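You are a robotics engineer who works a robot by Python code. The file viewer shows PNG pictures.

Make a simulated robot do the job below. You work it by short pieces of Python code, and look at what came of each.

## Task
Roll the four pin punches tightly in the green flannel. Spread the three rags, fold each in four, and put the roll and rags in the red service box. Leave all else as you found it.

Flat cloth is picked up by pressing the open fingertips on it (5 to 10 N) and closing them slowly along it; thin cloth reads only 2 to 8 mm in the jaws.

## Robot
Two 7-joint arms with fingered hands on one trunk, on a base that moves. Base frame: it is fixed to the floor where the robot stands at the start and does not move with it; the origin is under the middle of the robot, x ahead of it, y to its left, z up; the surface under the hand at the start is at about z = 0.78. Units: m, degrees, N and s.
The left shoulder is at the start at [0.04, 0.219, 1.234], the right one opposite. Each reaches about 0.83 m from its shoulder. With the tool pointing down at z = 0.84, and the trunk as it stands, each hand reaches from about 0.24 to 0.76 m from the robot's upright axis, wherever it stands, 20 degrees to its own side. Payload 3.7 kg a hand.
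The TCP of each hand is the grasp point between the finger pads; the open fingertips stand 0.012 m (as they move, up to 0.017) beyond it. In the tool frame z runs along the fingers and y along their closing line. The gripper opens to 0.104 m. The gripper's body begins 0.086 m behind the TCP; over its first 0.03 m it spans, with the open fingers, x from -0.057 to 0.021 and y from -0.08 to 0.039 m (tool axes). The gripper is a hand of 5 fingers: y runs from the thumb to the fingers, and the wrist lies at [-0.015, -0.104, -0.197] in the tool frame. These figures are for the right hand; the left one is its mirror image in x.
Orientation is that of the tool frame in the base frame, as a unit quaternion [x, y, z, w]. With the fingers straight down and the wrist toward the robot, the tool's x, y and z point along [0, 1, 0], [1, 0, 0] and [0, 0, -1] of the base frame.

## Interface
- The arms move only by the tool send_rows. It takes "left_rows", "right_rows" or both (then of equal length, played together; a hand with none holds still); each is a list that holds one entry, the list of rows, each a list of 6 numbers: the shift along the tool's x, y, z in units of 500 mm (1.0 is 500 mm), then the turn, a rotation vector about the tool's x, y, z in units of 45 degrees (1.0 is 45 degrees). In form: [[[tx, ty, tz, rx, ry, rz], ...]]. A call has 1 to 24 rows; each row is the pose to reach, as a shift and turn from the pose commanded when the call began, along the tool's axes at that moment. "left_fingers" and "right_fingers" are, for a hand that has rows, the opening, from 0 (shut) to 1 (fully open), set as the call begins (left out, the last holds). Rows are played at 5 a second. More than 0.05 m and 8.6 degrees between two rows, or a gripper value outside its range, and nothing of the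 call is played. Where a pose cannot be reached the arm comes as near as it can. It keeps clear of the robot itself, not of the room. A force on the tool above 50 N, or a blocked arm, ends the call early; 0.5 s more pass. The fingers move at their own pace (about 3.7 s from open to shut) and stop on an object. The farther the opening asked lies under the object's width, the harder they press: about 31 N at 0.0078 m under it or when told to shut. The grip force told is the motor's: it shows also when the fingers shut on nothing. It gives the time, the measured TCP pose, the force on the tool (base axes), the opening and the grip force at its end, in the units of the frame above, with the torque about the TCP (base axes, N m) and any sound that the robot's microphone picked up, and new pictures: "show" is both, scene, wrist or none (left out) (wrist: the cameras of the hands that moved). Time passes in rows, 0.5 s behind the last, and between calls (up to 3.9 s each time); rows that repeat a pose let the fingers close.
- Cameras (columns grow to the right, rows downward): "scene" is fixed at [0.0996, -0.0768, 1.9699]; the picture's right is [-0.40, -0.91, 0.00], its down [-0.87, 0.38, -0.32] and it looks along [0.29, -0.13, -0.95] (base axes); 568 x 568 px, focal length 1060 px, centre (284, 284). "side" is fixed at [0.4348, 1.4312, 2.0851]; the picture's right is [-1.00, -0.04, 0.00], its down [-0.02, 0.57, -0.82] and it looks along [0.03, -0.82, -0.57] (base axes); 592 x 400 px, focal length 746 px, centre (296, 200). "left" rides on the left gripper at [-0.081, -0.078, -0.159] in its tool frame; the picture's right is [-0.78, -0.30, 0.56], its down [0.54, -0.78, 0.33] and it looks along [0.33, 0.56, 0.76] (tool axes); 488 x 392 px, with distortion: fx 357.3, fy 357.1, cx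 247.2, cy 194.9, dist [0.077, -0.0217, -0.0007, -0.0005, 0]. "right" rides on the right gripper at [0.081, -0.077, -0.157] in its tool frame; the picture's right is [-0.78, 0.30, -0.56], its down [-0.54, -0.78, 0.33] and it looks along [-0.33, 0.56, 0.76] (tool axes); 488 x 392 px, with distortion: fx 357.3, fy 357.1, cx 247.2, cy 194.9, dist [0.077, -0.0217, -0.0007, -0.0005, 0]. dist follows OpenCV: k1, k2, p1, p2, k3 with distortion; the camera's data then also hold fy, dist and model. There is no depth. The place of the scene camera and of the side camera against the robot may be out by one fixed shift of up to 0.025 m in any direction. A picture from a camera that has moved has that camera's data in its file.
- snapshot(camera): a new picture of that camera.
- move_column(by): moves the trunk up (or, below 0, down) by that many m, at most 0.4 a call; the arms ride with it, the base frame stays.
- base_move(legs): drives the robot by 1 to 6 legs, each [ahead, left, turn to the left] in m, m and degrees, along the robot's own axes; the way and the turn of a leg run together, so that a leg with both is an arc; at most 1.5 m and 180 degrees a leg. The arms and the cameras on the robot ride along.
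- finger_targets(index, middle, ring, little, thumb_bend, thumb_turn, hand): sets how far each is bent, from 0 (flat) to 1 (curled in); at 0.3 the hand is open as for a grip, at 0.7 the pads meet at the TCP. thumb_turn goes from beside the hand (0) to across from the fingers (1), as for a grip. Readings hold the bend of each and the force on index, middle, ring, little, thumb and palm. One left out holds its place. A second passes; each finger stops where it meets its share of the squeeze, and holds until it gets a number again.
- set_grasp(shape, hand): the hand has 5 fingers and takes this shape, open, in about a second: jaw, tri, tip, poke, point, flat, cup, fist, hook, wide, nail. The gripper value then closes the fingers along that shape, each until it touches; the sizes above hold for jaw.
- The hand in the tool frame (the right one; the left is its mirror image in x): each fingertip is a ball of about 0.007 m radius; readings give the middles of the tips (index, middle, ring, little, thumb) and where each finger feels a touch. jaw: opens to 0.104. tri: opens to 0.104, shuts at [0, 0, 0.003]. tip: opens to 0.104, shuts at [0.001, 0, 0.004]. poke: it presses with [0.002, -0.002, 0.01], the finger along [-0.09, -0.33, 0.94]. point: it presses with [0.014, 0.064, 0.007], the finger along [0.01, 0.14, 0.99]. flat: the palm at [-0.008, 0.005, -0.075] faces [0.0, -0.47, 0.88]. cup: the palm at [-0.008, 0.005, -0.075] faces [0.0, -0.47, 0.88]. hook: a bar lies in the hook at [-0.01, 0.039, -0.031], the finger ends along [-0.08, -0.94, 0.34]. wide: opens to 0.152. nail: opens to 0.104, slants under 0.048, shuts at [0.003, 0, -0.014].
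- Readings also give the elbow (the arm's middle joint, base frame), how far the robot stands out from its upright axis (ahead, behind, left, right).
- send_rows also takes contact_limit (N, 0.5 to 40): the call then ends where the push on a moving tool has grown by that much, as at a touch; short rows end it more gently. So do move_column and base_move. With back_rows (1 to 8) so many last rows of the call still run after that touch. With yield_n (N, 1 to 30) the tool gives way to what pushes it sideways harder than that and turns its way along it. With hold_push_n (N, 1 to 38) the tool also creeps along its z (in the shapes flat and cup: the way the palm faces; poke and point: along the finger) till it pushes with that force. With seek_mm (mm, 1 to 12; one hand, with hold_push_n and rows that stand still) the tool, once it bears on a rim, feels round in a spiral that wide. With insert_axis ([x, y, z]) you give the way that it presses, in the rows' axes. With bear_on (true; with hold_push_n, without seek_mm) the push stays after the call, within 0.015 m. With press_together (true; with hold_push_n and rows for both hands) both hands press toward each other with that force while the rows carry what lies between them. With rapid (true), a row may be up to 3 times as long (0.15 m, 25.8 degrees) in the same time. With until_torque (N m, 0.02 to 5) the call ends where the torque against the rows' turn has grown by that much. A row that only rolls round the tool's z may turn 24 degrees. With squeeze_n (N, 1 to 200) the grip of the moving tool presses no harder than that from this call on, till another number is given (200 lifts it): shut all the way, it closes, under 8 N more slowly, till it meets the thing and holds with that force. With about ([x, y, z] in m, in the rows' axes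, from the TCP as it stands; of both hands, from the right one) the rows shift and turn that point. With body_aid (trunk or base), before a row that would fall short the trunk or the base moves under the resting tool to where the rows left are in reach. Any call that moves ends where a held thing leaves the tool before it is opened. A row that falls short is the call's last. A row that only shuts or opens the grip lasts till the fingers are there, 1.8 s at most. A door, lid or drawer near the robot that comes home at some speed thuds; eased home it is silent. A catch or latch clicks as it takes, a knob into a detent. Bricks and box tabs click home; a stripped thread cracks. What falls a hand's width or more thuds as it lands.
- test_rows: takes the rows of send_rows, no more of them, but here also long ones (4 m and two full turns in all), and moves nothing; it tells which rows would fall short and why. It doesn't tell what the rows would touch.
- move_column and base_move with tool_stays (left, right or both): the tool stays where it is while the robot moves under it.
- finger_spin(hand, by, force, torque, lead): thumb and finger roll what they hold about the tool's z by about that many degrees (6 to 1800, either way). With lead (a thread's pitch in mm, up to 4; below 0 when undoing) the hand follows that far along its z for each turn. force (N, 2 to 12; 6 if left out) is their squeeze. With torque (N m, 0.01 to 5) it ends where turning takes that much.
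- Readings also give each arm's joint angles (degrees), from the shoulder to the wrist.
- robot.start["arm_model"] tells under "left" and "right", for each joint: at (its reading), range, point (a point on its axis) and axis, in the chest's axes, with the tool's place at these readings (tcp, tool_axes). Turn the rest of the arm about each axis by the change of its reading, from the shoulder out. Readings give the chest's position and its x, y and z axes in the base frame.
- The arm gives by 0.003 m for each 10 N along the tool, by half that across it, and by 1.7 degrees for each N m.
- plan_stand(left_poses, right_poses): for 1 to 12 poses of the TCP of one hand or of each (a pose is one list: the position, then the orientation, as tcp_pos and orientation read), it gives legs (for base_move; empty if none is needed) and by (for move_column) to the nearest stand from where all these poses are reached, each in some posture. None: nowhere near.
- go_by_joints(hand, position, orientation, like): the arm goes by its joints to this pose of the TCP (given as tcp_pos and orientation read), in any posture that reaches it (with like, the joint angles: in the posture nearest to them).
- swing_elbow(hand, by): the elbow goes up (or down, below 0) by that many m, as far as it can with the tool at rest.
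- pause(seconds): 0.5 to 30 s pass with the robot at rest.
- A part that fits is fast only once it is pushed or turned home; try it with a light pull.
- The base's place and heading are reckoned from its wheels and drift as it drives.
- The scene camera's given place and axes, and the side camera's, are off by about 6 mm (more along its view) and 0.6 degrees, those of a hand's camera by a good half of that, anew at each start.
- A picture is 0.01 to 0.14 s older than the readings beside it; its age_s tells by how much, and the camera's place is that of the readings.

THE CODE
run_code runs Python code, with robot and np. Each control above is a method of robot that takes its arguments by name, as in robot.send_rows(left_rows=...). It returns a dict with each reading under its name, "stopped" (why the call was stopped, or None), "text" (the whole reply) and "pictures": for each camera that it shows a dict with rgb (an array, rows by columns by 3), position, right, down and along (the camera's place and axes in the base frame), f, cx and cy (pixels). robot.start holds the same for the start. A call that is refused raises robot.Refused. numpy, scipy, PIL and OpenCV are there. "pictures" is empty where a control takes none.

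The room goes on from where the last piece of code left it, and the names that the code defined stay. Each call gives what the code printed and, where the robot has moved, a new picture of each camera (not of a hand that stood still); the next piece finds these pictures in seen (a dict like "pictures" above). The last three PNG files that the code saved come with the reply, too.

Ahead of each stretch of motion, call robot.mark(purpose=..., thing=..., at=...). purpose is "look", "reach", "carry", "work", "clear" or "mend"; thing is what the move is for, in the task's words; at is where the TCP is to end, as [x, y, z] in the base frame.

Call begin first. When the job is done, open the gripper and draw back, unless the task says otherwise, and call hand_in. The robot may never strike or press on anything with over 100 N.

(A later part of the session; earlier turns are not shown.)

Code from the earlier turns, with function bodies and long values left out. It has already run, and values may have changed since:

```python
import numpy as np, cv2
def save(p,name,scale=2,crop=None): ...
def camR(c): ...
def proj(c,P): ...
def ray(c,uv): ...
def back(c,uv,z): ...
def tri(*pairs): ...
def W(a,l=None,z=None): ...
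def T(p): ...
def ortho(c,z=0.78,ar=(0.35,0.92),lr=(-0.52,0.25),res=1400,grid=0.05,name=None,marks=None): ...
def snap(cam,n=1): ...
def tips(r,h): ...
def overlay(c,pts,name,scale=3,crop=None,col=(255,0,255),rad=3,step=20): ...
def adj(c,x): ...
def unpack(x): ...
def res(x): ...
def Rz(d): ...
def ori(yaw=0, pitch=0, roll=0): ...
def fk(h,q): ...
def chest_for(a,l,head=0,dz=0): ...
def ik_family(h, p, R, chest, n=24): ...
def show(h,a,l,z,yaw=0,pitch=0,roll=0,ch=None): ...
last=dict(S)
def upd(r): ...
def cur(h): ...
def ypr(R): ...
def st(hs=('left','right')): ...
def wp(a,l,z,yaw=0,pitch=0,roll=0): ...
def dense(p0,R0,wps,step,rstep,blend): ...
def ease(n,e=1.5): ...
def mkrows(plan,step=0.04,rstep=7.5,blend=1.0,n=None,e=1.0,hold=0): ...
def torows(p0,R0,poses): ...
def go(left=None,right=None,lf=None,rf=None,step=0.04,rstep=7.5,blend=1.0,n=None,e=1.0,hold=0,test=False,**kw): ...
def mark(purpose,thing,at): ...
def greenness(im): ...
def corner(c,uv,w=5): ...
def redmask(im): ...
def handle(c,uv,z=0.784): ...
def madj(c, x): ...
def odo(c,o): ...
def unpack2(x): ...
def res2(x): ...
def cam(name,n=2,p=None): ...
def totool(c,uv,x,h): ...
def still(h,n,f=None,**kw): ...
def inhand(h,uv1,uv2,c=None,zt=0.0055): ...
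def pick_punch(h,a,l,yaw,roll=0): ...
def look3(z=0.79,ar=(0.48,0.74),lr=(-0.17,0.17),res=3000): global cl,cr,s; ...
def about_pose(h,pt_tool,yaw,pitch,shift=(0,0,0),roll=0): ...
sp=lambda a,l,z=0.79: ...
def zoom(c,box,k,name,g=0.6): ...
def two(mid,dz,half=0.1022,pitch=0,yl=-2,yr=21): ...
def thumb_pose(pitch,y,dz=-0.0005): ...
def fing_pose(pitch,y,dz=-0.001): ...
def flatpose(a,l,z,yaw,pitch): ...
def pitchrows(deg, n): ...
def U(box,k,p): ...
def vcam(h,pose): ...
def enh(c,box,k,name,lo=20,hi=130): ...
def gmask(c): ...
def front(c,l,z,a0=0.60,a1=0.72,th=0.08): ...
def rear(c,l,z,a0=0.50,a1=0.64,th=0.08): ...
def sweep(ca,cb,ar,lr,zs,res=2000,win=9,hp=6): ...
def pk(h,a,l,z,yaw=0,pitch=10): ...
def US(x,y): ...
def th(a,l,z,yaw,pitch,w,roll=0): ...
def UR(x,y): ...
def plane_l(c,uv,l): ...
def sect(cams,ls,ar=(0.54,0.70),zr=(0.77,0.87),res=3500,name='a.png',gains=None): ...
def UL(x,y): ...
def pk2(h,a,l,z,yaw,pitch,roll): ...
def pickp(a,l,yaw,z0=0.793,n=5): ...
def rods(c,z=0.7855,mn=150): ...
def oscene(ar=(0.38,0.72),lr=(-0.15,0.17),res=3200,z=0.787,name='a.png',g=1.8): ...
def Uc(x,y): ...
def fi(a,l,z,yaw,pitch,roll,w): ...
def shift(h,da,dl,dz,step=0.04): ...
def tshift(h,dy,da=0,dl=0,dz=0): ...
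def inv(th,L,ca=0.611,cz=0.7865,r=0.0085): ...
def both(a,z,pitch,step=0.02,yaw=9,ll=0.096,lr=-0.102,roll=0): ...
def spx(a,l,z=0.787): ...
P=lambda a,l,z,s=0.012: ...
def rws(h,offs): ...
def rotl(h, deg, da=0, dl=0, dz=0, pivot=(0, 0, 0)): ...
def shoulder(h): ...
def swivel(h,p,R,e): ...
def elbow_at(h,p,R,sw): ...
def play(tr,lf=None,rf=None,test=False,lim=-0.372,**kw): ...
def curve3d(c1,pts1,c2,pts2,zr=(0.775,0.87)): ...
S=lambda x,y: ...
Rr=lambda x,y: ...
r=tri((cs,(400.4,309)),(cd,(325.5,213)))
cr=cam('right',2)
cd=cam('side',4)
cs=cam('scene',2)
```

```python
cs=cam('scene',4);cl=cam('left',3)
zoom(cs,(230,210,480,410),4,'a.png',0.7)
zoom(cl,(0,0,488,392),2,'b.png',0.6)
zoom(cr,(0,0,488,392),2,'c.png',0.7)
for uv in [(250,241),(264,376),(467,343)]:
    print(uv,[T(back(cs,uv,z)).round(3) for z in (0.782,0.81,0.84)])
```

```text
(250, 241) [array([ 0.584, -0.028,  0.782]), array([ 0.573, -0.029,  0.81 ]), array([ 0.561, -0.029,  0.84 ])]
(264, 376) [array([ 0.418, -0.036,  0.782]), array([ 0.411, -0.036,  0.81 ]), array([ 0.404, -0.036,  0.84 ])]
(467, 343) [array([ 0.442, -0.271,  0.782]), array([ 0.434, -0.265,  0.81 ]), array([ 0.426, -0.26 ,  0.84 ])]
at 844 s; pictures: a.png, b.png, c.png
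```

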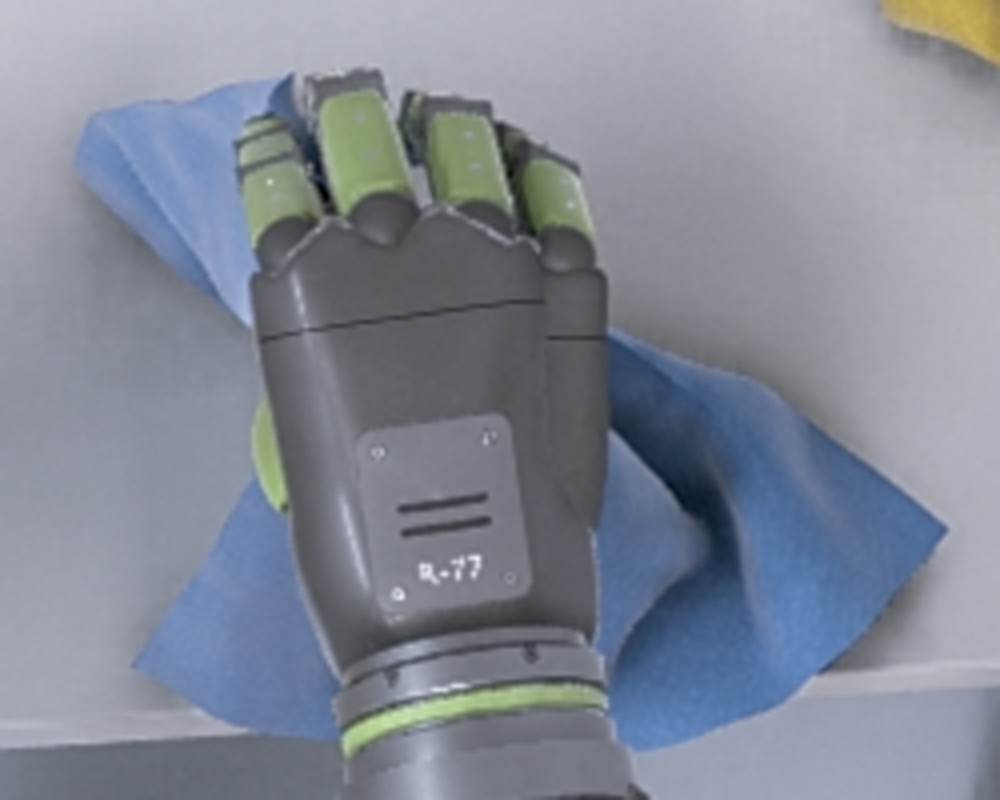

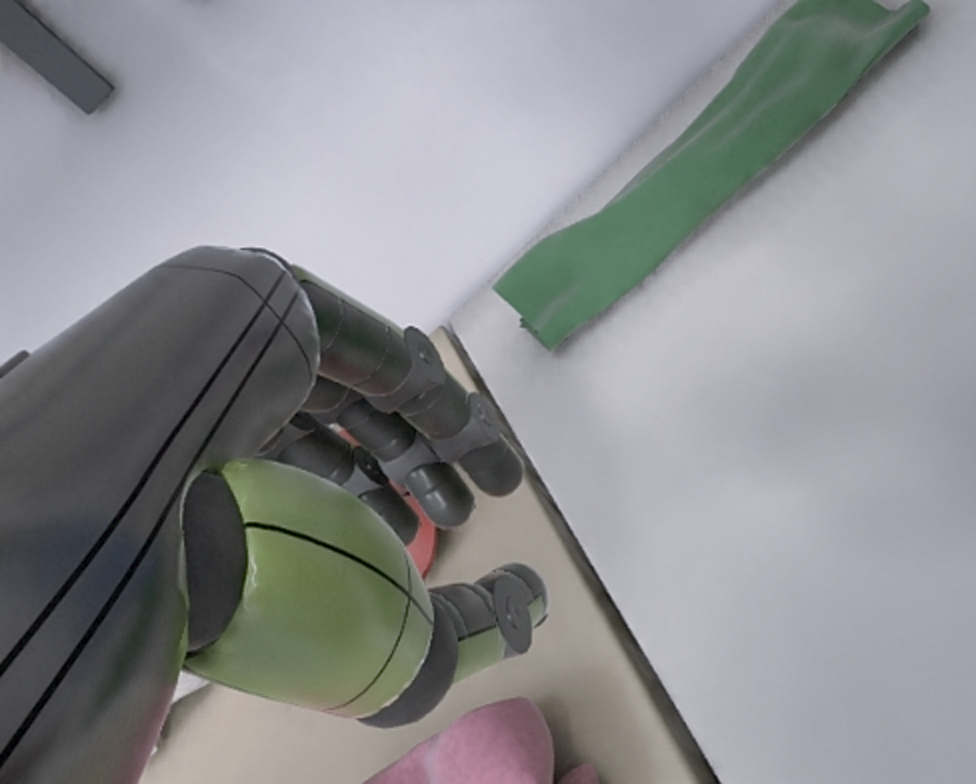

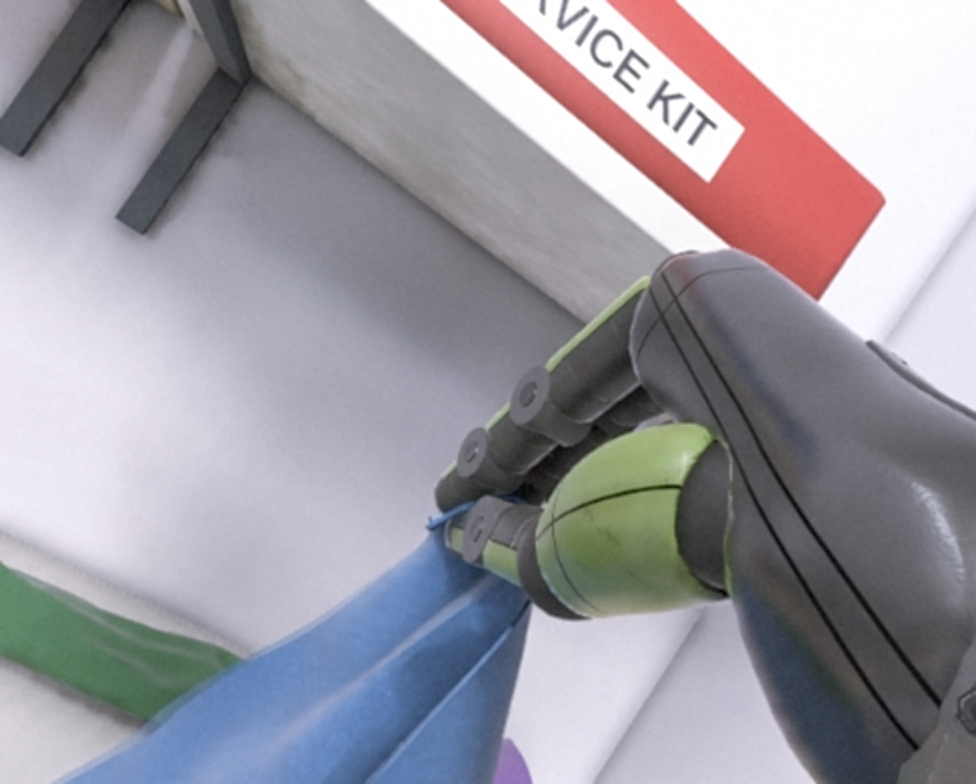

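```python
mark('reach','blue rag',[0.39,0.04,0.825])
go(left=[wp(0.45,0.10,0.86,-30,35,0),wp(0.385,0.035,0.825,-40,48,0)],lf=0.35,step=0.04,hold=1)
st('left')
cl=cam('left',3);cs=cam('scene',3);cd=cam('side',3)
zoom(cl,(0,0,488,392),2,'b.png',0.6)
zoom(cs,(200,210,480,430),3.5,'a.png',0.7)
```

```text
left tcp [0.3856 0.0351 0.8251] ypr [-40.1  48.    0.1] F [0.1 1.1 0.1] w 0.0346 gf 0.0 ff [0.2, 0.0, 0.0, 0.1, 0.1, 0.1] elbow [0.185 0.466 0.955] q [28.9, 37.6, -89.9, 114.6, -65.3, -43.0, 101.2]
   t 846.7 stopped None
at 847 s; pictures: scene, left, side, b.png, a.png
```

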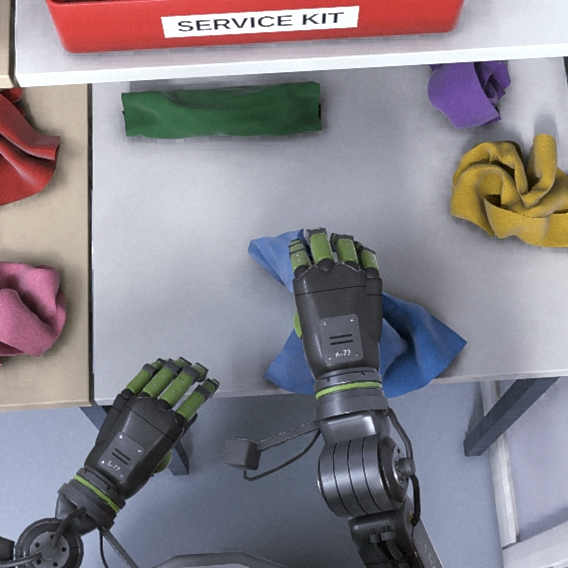

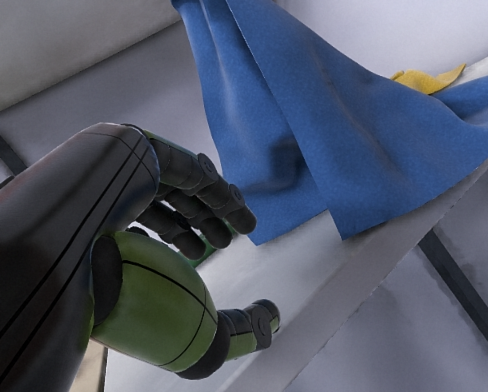

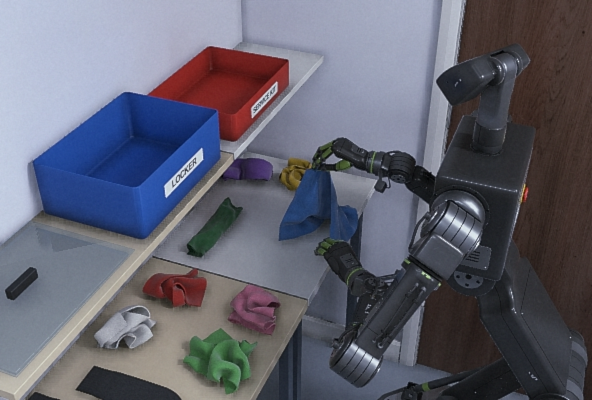

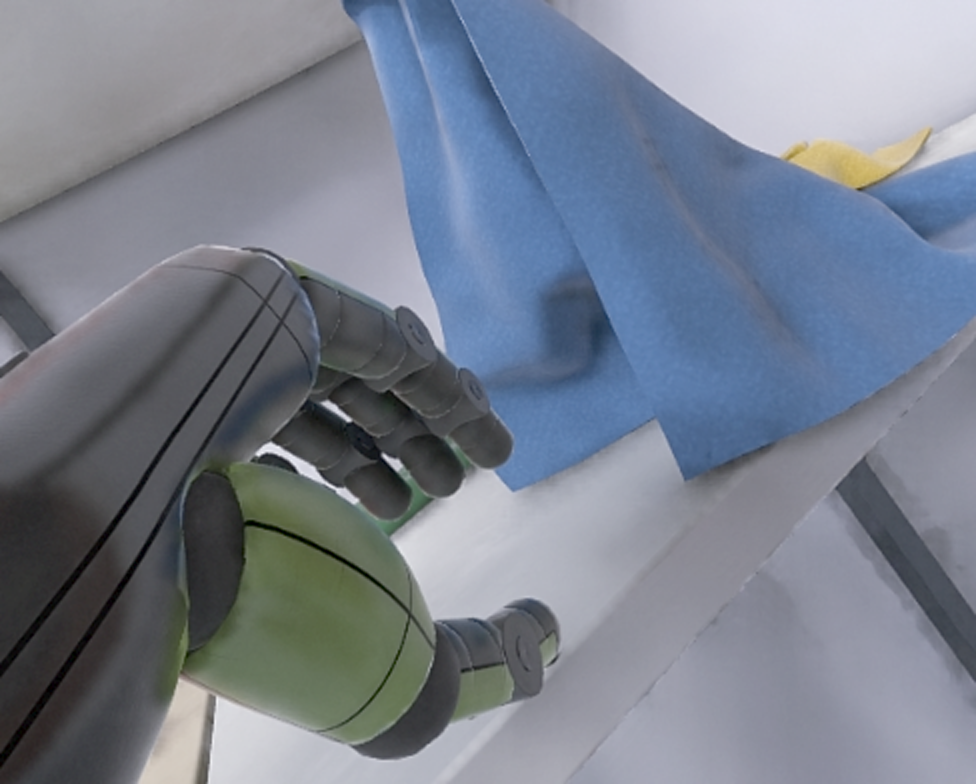

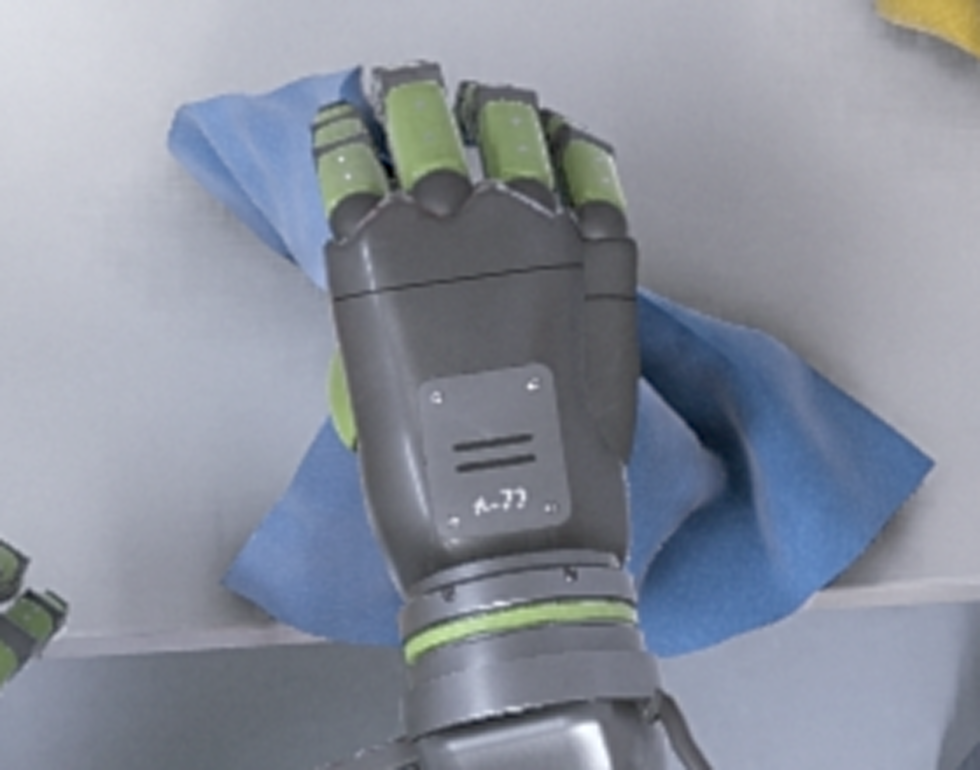

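```python
S=lambda x,y:(200+x/3.5,210+y/3.5)
r=tri((cs,S(222,580)),(cl,(342.5,240.5)));print('P2',T(r[0]).round(4),r[1]);P2=T(r[0])
print(curve3d(cs,[S(250,540),S(290,480),S(328,420)],cl,[Rr(685,481),Rr(655,415),Rr(600,305),Rr(540,180),Rr(452,0)],(0.775,1.0)).round(3))
print(curve3d(cs,[S(260,608),S(320,635),S(390,646)],cl,[Rr(685,481),Rr(780,442),Rr(880,388),Rr(976,320)],(0.76,0.85)).round(3))
r=tri((cs,S(170,140)),(cl,(257,245.5)));print('P1?',T(r[0]).round(4),r[1])
CH2=chest_for(0.0205,0.068,0,-0.05)
for p in [(0.44,-0.04,0.87,-25,15,-60),(0.44,-0.04,0.87,-25,30,-50)]:
    show('left',*p,CH2)
```

```text
P2 [ 0.4175 -0.0356  0.7837] [0.0008810183569733611, 0.0008810183569733841]
[[ 0.432 -0.045  0.778  0.17 ]
 [ 0.441 -0.059  0.817  0.12 ]
 [ 0.446 -0.071  0.864  0.078]]
[[ 0.408 -0.047  0.782  0.342]
 [ 0.399 -0.066  0.778  0.223]
 [ 0.395 -0.088  0.773  0.194]]
P1? [ 0.5707 -0.0288  0.7835] [0.0027312842641053067, 0.002731284264105361]
left (0.44, -0.04, 0.87, -25, 15, -60)
    0 [  9.  -3. -18.  94.  64. -58.  -5.] [0.13  0.265 0.875] [0.404 0.174 0.926]
    15 [ 13.   7. -29.  94.  71. -48.   1.] [0.151 0.315 0.881] [0.404 0.174 0.926]
    30 [ 19.  15. -41.  94.  77. -37.   5.] [0.178 0.359 0.898] [0.404 0.174 0.926]
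    45 [ 28.  22. -54.  94.  84. -25.   9.] [0.21  0.394 0.925] [0.404 0.174 0.926]
    60 [ 38.  28. -69.  94.  93. -14.  10.] [0.244 0.418 0.96 ] [0.404 0.174 0.926]
    75 [ 50.  30. -86.  94. 130.  -3. -18.] [0.279 0.428 1.001] [0.404 0.174 0.926]
    90 [  62.   29. -102.   94.   81.    9.   41.] [0.311 0.425 1.045] [0.404 0.174 0.926]
left (0.44, -0.04, 0.87, -25, 30, -50)
    0 [  4.  -2. -21.  99.  65. -47. -21.] [0.103 0.272 0.87 ] [0.374 0.168 0.918]
    15 [  9.   8. -31.  99.  69. -36. -14.] [0.128 0.323 0.875] [0.374 0.168 0.918]
    30 [ 16.  17. -43.  99.  72. -25.  -7.] [0.159 0.367 0.892] [0.374 0.168 0.918]
    45 [ 25.  24. -57.  99.  71. -14.   5.] [0.195 0.401 0.92 ] [0.374 0.168 0.918]
    60 [ 36.  29. -72.  99.  32.  -4.  53.] [0.234 0.424 0.955] [0.374 0.168 0.918]
    75 [ 48.  31. -88.  99. -67. -10. 161.] [0.272 0.432 0.996] [0.374 0.168 0.918]
at 847 s; pictures: none, as the robot has not moved
```

```python
go(left=[wp(0.43,0.03,0.865,-25,15,-60)],right=[wp(0.48,-0.08,1.10,5,62,0)],step=0.03,hold=4)
st()
cl=cam('left',3);cs=cam('scene',3);cd=cam('side',3)
zoom(cl,(0,0,488,392),2,'b.png',0.6)
zoom(cs,(200,210,480,430),3.5,'a.png',0.7)
zoom(cd,(250,120,390,270),6,'c.png',0.7)
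```

```text
left tcp [0.4125 0.0319 0.849 ] ypr [-25.6  28.9 -40.1] F [-0.4  1.   0.6] w 0.0346 gf 0.1 ff [0.0, 0.0, 0.1, 0.1, 0.0, 0.1] elbow [0.224 0.488 1.003] q [41.9, 42.5, -85.4, 110.7, -37.1, -13.5, 122.2]
right tcp [ 0.4818 -0.079   1.0617] ypr [ 4.9 58.5  0.1] F [0.4 0.1 0.1] w 0.0 gf 20.3 ff [0.1, 0.0, 0.1, 0.0, 0.0, 0.1] elbow [ 0.073 -0.215  0.875] q [-1.8, 12.7, -15.7, 143.8, -17.5, -46.8, 23.1]
   t 848.9 stopped None
at 849 s; pictures: scene, right, left, side, b.png, a.png, c.png
```

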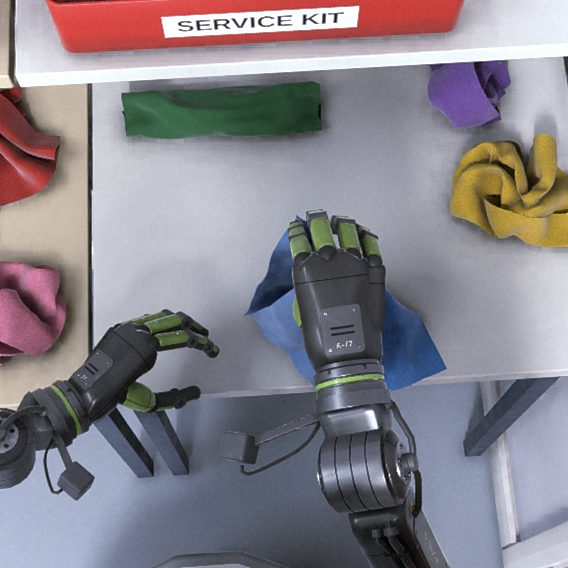

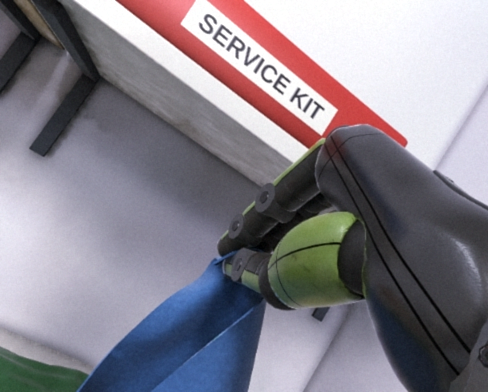

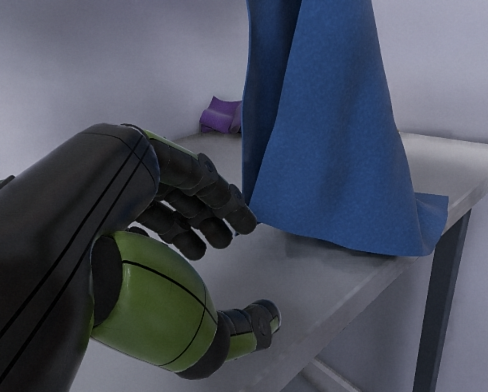

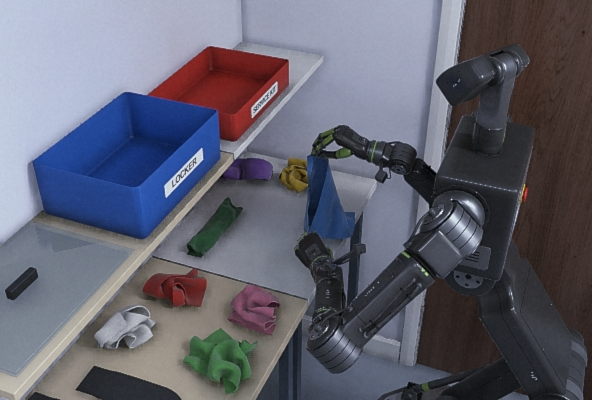

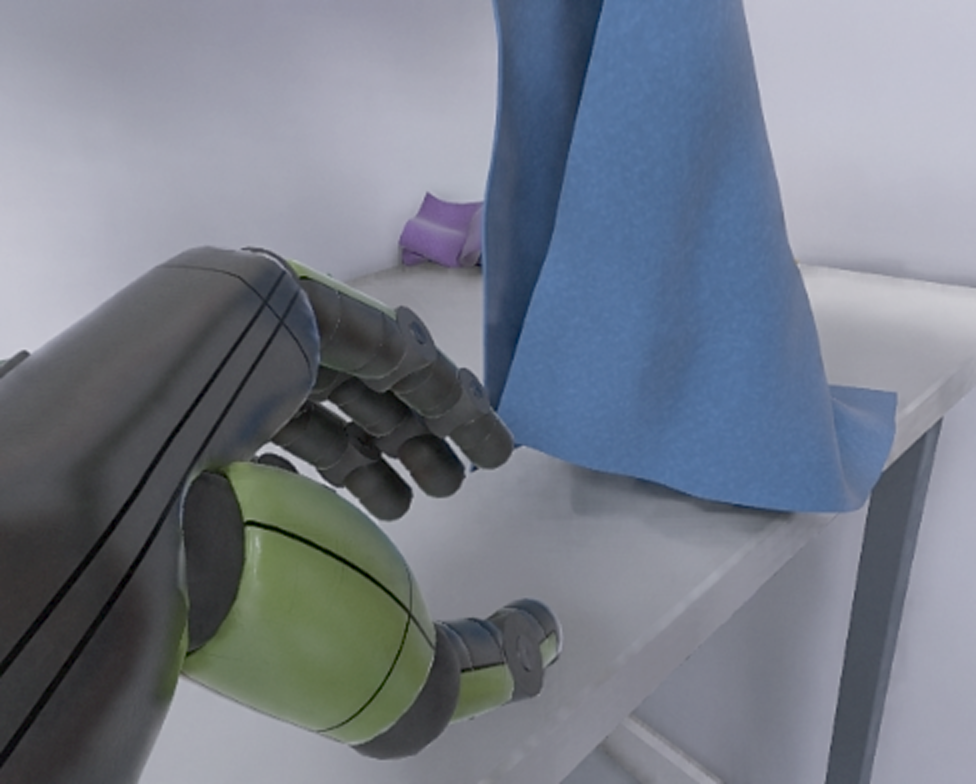

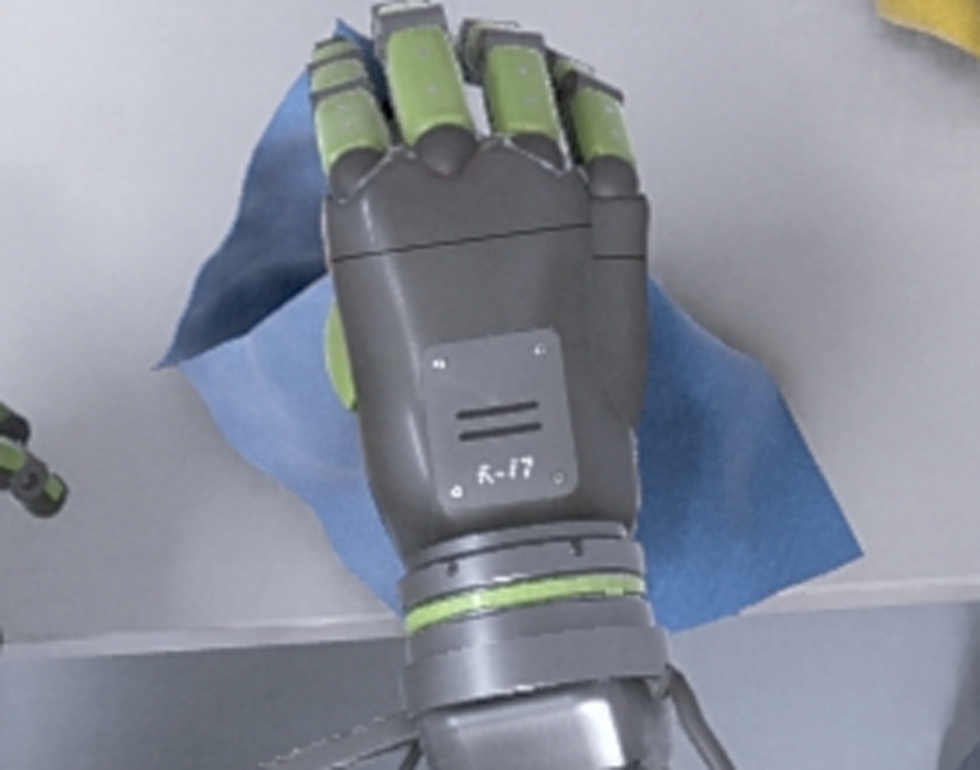

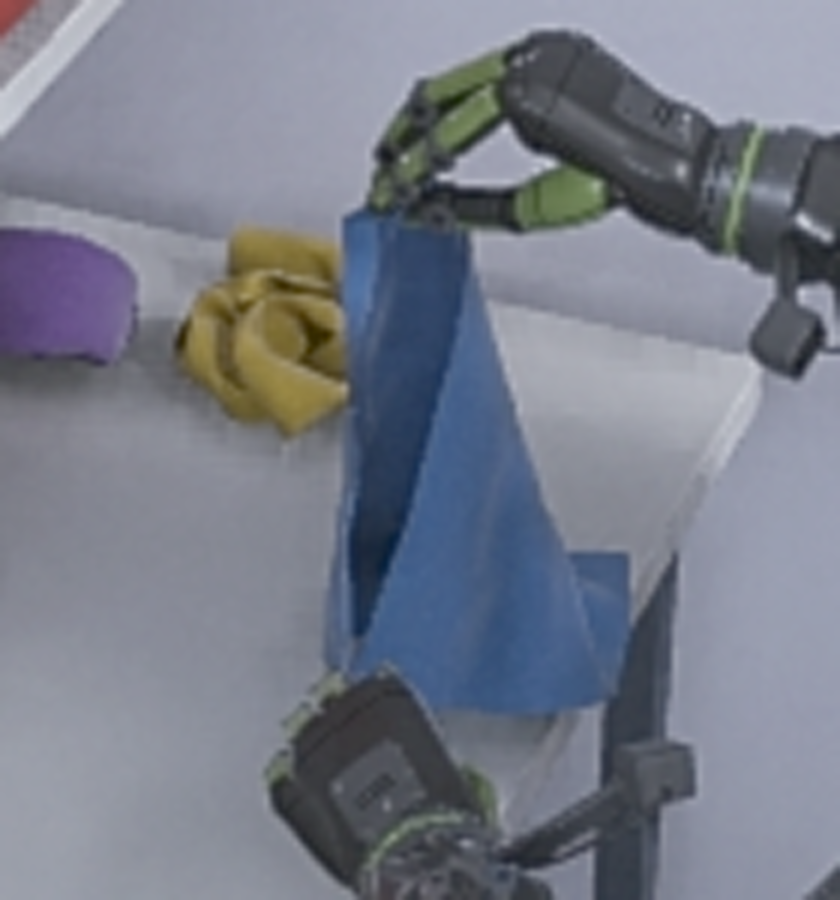

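```python
print(last['text'][:400])
S=lambda x,y:(200+x/3.5,210+y/3.5);D=lambda x,y:(250+x/6,120+y/6)
Ea=[Rr(490,440),Rr(500,410),Rr(520,335),Rr(548,255),Rr(565,160),Rr(603,0)]
print(curve3d(cs,[S(180,367),S(215,348),S(250,330),S(290,302),S(328,275)],cl,Ea,(0.775,1.05)).round(3))
Eb=[Rr(472,470),Rr(485,400),Rr(483,220),Rr(497,120),Rr(495,0)]
print(curve3d(cs,[S(153,368),S(180,322),S(198,277),S(233,232),S(250,160)],cl,Eb,(0.775,1.05)).round(3))
print(curve3d(cs,[S(200,400),S(230,450),S(290,490),S(340,570)],cl,[Rr(495,440),Rr(520,447),Rr(640,478),Rr(720,503),Rr(850,511)],(0.775,0.9)).round(3))
```

```text
clock: 848.9
left_tcp_pos: [0.3979, -0.1132, 0.849]
left_orientation: [0.875, 0.262, -0.22, 0.342]
left_force: [0.0, 1.1, 0.6]
left_torque: [0.09, 0.03, -0.01]
left_grip_width: 0.0346
left_grasp_force: 0.1
left_shape: jaw
left_bend: [0.56, 0.56, 0.56, 0.56, 0.57, 1.0]
left_finger forces: [0.0, 0.0, 0.1, 0.1, 0.0, 0.1]
left_fingertips: [[-0.0061, 0.0254, 0.0043], [0.0109, 0.0255, 0.0046], [0.0286, 
[[ 0.478 -0.026  0.825  1.028]
 [ 0.478 -0.037  0.845  0.012]
 [ 0.474 -0.049  0.874  0.103]
 [ 0.479 -0.061  0.884  0.263]
 [ 0.463 -0.071  0.953  0.104]]
[[ 0.467 -0.018  0.863  0.224]
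 [ 0.475 -0.027  0.881  0.093]
 [ 0.468 -0.034  0.944  0.179]
 [ 0.48  -0.045  0.948  0.175]
 [ 0.492 -0.051  0.974  8.841]]
[[ 0.468 -0.032  0.823  0.087]
 [ 0.451 -0.04   0.82   0.144]
 [ 0.44  -0.059  0.81   0.199]
 [ 0.414 -0.073  0.803  0.247]]
at 849 s; pictures: none, as the robot has not moved
```

```python
print(last['text'][400:])
```

```text
0.0257, 0.0001], [0.0423, 0.0273, -0.0126], [0.0006, -0.0257, 0.0025]]
left_joint angles: [41.9, 42.5, -85.4, 110.7, -37.1, -13.5, 122.2]
left_elbow: [0.379, 0.3799, 1.003]
right_tcp_pos: [0.4245, -0.2413, 1.0617]
right_orientation: [0.693, 0.529, 0.297, 0.388]
right_force: [0.4, 0.0, 0.1]
right_torque: [0.03, 0.06, 0.0]
right_grip_width: 0.0
right_grasp_force: 20.3
right_shape: jaw
right_bend: [0.71, 0.7, 0.72, 0.72, 0.7, 1.0]
right_finger forces: [0.1, 0.0, 0.1, 0.0, 0.0, 0.1]
right_fingertips: [[0.0077, 0.0016, 0.0043], [-0.0093, 0.0033, 0.0049], [-0.0286, -0.0001, 0.0012], [-0.0434, 0.0025, -0.0116], [-0.0015, -0.0053, 0.0031]]
right_joint angles: [-1.8, 12.7, -15.7, 143.8, -17.5, -46.8, 23.1]
right_elbow: [-0.0061, -0.227, 0.8749]
right hand out of reach, approached as far as the arm can: row 6 (row 6: joint 4 at its end (1 is at the shoulder); short by 0.007 m and 1.0 degrees)
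left joints allow a turn about the tool's z of: [290.0, -150.0]
right joints allow a turn about the tool's z of: [20.0, -310.0]
trunk travel left (down, up): [-0.422, 0.049]
robot x, y, heading: [0.0433, 0.0543, -19.9]
stands out: [0.48, 0.33, 0.48, 0.35]
chest position: [0.0446, 0.0565, 1.1851]
chest axes: [[0.9406, -0.3394, -0.001], [0.3394, 0.9406, -0.0002], [0.001, -0.0001, 1.0]]
stops so far: 2
at 849 s; pictures: none, as the robot has not moved
```

```python
_st=st
def st(hs=('left','right')):
    _st(hs)
    for ln in last['text'].split('\n'):
        if 'out of reach' in ln: print('   !!',ln)
r=tri((cs,S(153,368)),(cl,Rr(472,470)));print('P1',T(r[0]).round(4),r[1]);print(proj(cd,r[0]))
r=tri((cs,S(180,367)),(cl,Rr(492,438)));print('P2',T(r[0]).round(4),r[1])
print(T(np.array(cl['position'])))
for z in (0.82,0.85,0.88,0.91):
    ortho(cs,z,(0.42,0.56),(-0.10,0.04),3000,0.02,'t.png')
enh(cl,(215,60,325,260),4.8,'b.png',10,140)
enh(cs,(235,210,325,345),7,'a.png',10,200)
enh(cd,(295,150,360,245),10,'c.png',10,160)
```

```text
P1 [ 0.4813 -0.0175  0.8144] [0.0008736634308281482, 0.000873663430828101]
[[305.3727 241.031 ]]
P2 [ 0.4776 -0.0262  0.8261] [0.0006730650045697375, 0.0006730650045698375]
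[0.2934 0.1269 0.9617]
at 849 s; pictures: b.png, a.png, c.png
```

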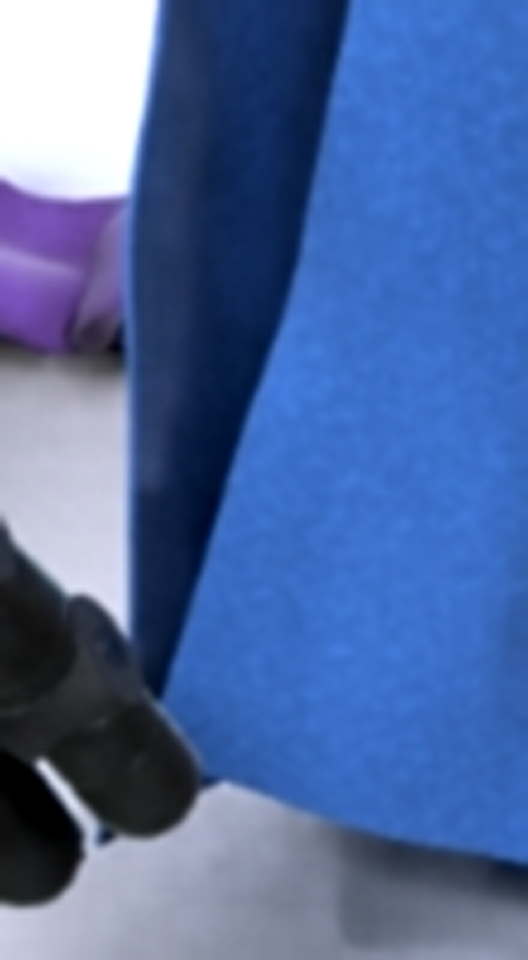

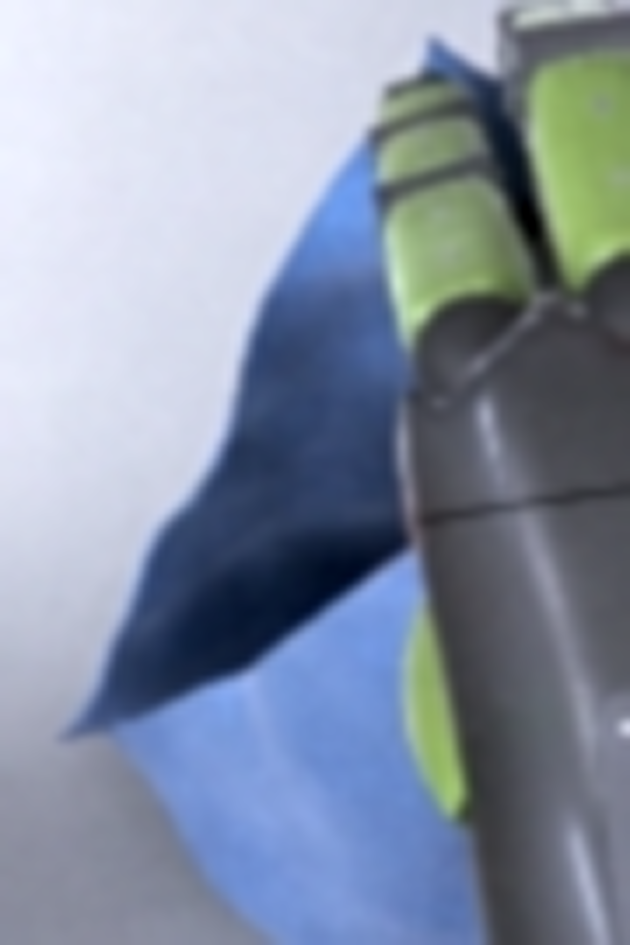

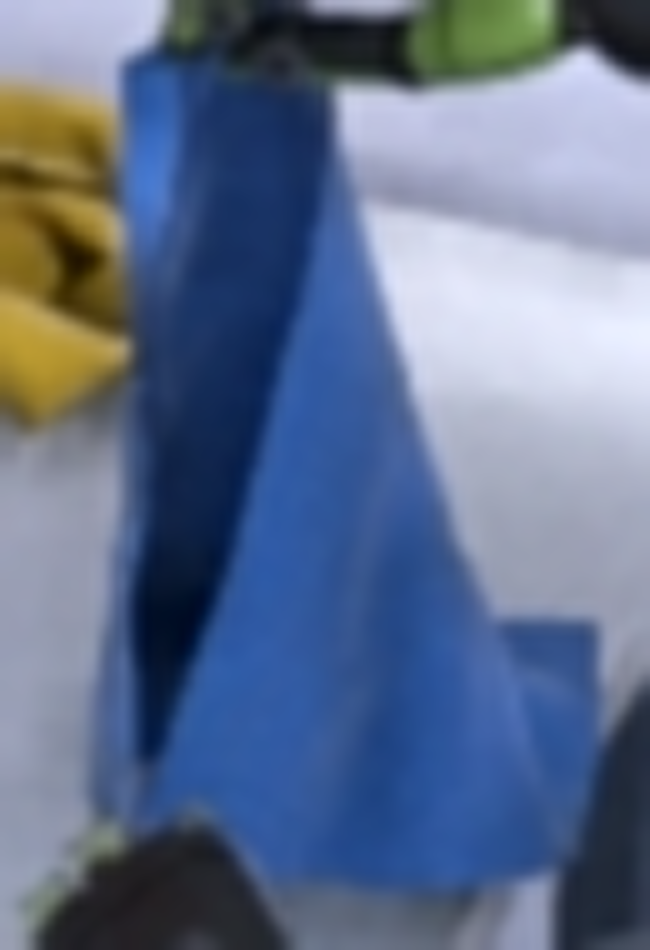

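```python
D=lambda x,y:(295+x/10,150+y/10);Lq=lambda x,y:(215+x/4.8,60+y/4.8)
print(curve3d(cd,[D(137,770),D(133,680),D(135,580),D(137,500)],cl,[Lq(100,840),Lq(130,660),Lq(130,350),Lq(132,170),Lq(157,0)],(0.79,1.0)).round(3))
g=wp(0.487,-0.031,0.834,22,0,-55)
pre=(g[0]-g[1][:,2]*0.035+np.array([0,0,-0.012]),g[1])
print(T(pre[0]))
go(left=[pre,g+(0.01,)],test=True)
show('left',0.487,-0.031,0.834,22,0,-55,CH2)
```

```text
[[ 0.475 -0.025  0.859  0.382]
 [ 0.479 -0.031  0.884  0.396]
 [ 0.481 -0.037  0.912  0.212]
 [ 0.484 -0.045  0.932  0.592]]
[ 0.4763 -0.0044  0.8421]
['every row is in reach', 'left fingertips at the last pose, as now bent (base frame): [[0.471, -0.204, 0.837], [0.471, -0.194, 0.823], [0.472, -0.181, 0.811], [0.473, -0.163, 0.807], [0.42, -0.202, 0.833]]']
left (0.487, -0.031, 0.834, 22, 0, -55)
    0 [  4.  -3. -37. 102. -14. -45.  83.] [0.098 0.26  0.87 ] [0.326 0.088 0.935]
    15 [ 11.   5. -47. 102. -16. -49.  99.] [0.136 0.303 0.876] [0.326 0.088 0.935]
    30 [ 20.  12. -58. 102. -17. -52. 114.] [0.179 0.338 0.894] [0.326 0.088 0.935]
    45 [ 31.  17. -71. 102. -17. -56. 128.] [0.224 0.362 0.922] [0.326 0.088 0.935]
    60 [ 42.  19. -85. 102. -15. -59. 142.] [0.268 0.374 0.959] [0.326 0.088 0.935]
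    75 [ 54.  19. -99. 102. -13. -62. 155.] [0.307 0.373 1.002] [0.326 0.088 0.935]
    90 [  65.   16. -112.  102.  -10.  -64.  168.] [0.339 0.358 1.049] [0.326 0.088 0.935]
at 849 s; pictures: scene, side
```

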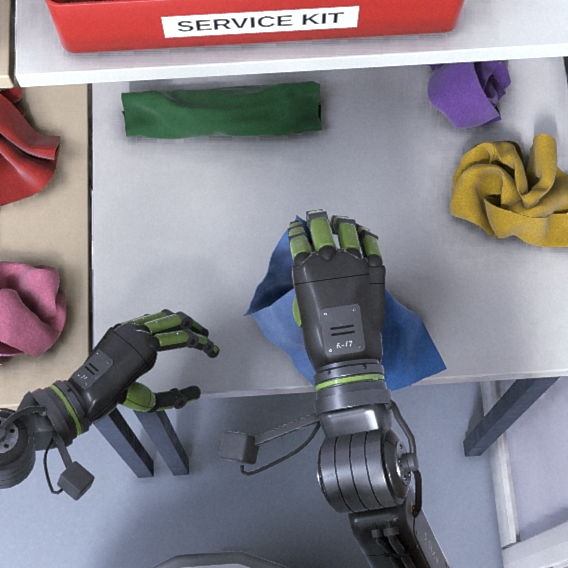

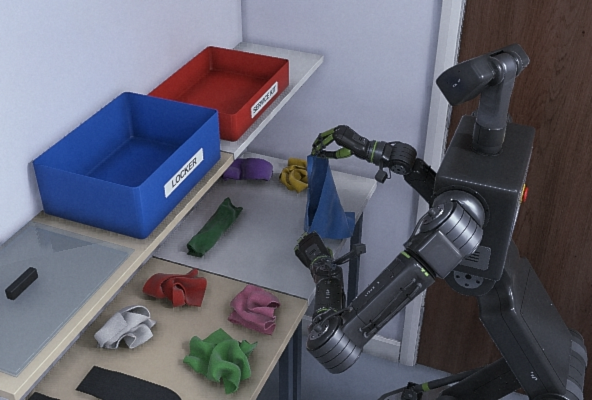

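```python
mark('reach','blue rag',[0.489,-0.029,0.833])
g=wp(0.489,-0.029,0.833,25,0,-55)
pre=(g[0]+W(-0.42*0.03,0.906*0.03,0.003)-W(0,0,0),g[1])
go(left=[pre],lf=0.22,step=0.03,hold=2)
st('left');print(T(tips(last,'left').T).T.round(4)[[0,1,2,4]])
cl=cam('left',3);cs=cam('scene',2)
enh(cl,(150,130,370,350),4.4,'b.png',5,140)
enh(cs,(195,260,305,370),8,'a.png',10,200)
```

```text
left tcp [ 0.4763 -0.0019  0.8363] ypr [ 24.9   0.  -54.9] F [0.  1.4 0.1] w 0.0218 gf 0.1 ff [0.1, 0.0, 0.0, 0.0, 0.0, 0.0] elbow [0.227 0.391 0.935] q [32.9, 22.1, -76.0, 107.2, -18.4, -60.0, 134.9]
   t 852.2 stopped None
[[ 0.4951 -0.0003  0.8386]
 [ 0.4908  0.0083  0.8248]
 [ 0.4873  0.0202  0.8134]
 [ 0.46   -0.0122  0.835 ]]
at 852 s; pictures: scene, left, side, b.png, a.png
```

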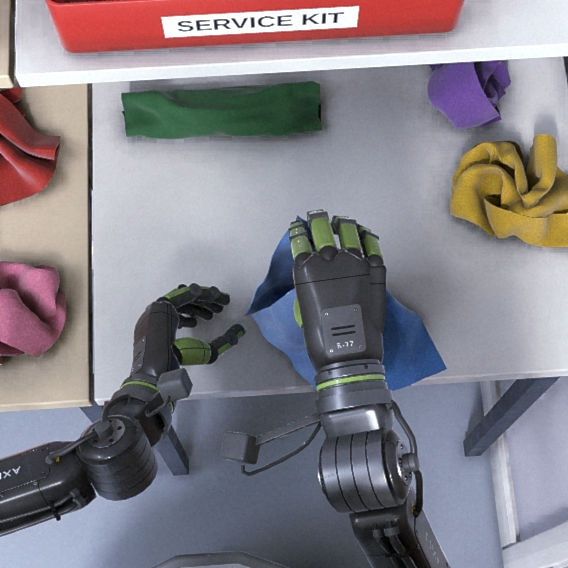

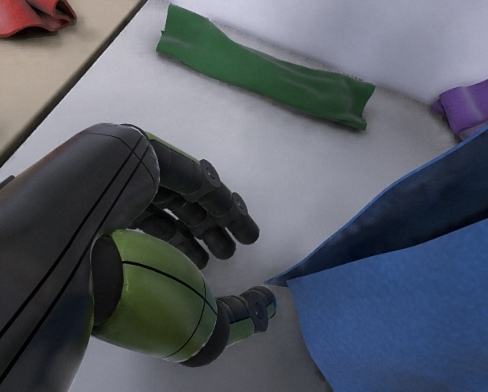

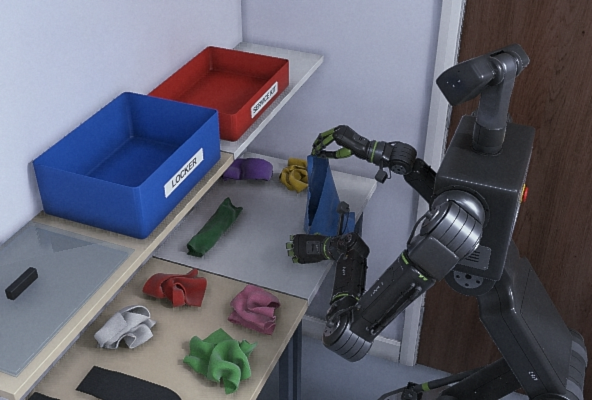

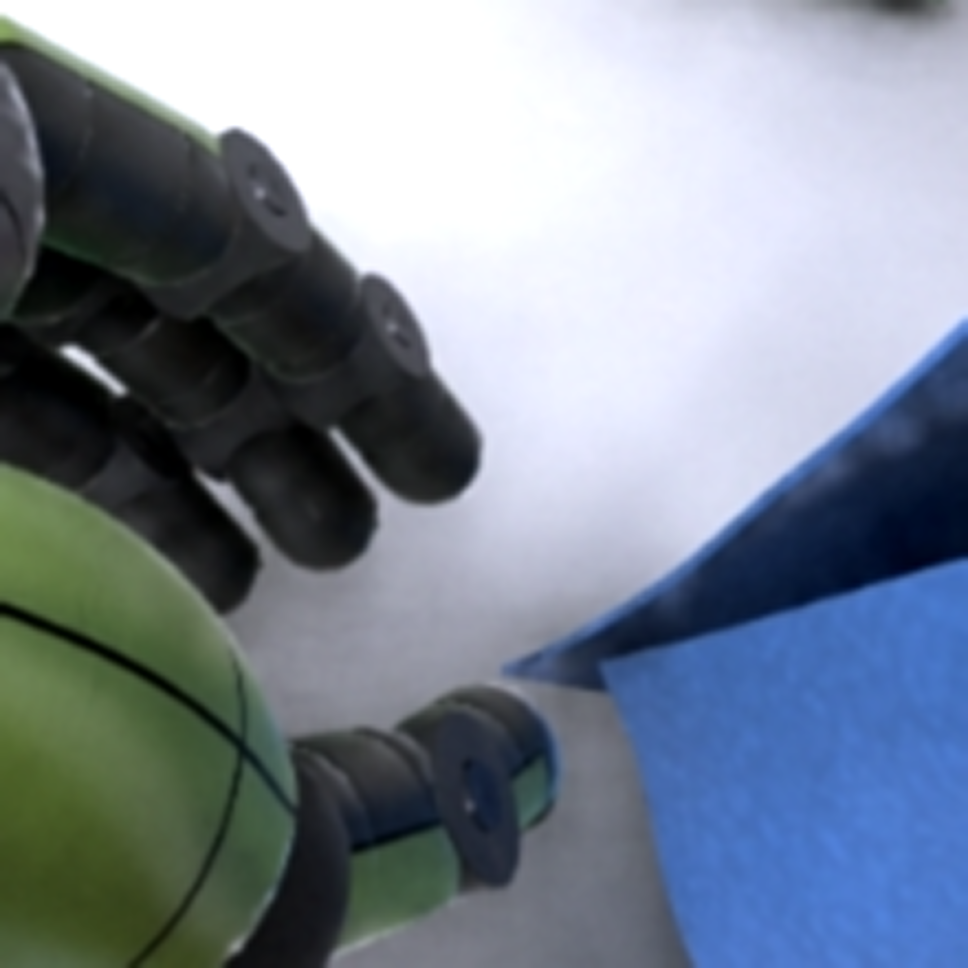

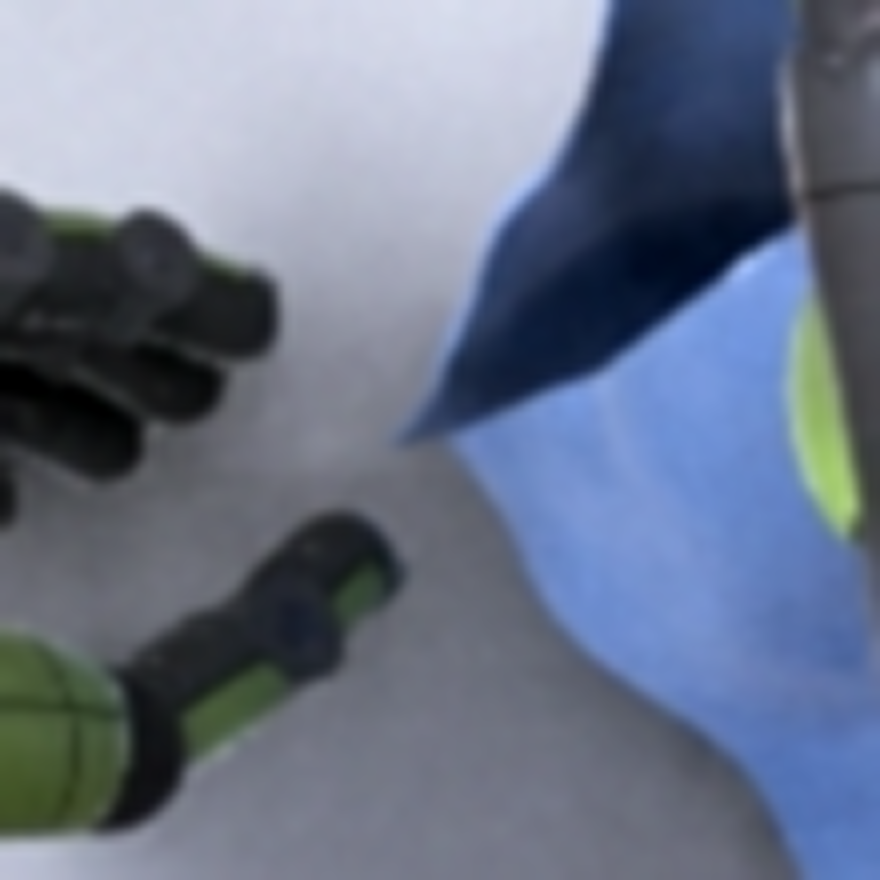

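```python
go(left=[wp(0.484,-0.006,0.843,25,0,-55),wp(0.495,-0.028,0.841,25,0,-55)],step=0.008)
go(left=[wp(0.492,-0.029,0.835,25,0,-55)],n=1)
cl=cam('left',2);enh(cl,(150,130,370,350),4.4,'a.png',5,140)
go(left=[wp(0.487,-0.031,0.835,25,0,-55)],lf=0.0,squeeze_n=20,n=3,hold=3)
st('left')
cl=cam('left',2);enh(cl,(150,130,370,350),4.4,'b.png',5,140)
```

```text
left tcp [ 0.4876 -0.0311  0.8353] ypr [ 24.9  -0.  -54.8] F [-0.   1.3 -0.1] w 0.0 gf 19.8 ff [0.1, 0.0, 0.0, 0.1, 0.0, 0.0] elbow [0.238 0.361 0.933] q [34.3, 16.6, -76.1, 101.9, -17.9, -60.3, 134.3]
   t 856.3 stopped None
at 857 s; pictures: scene, left, side, a.png, b.png
```

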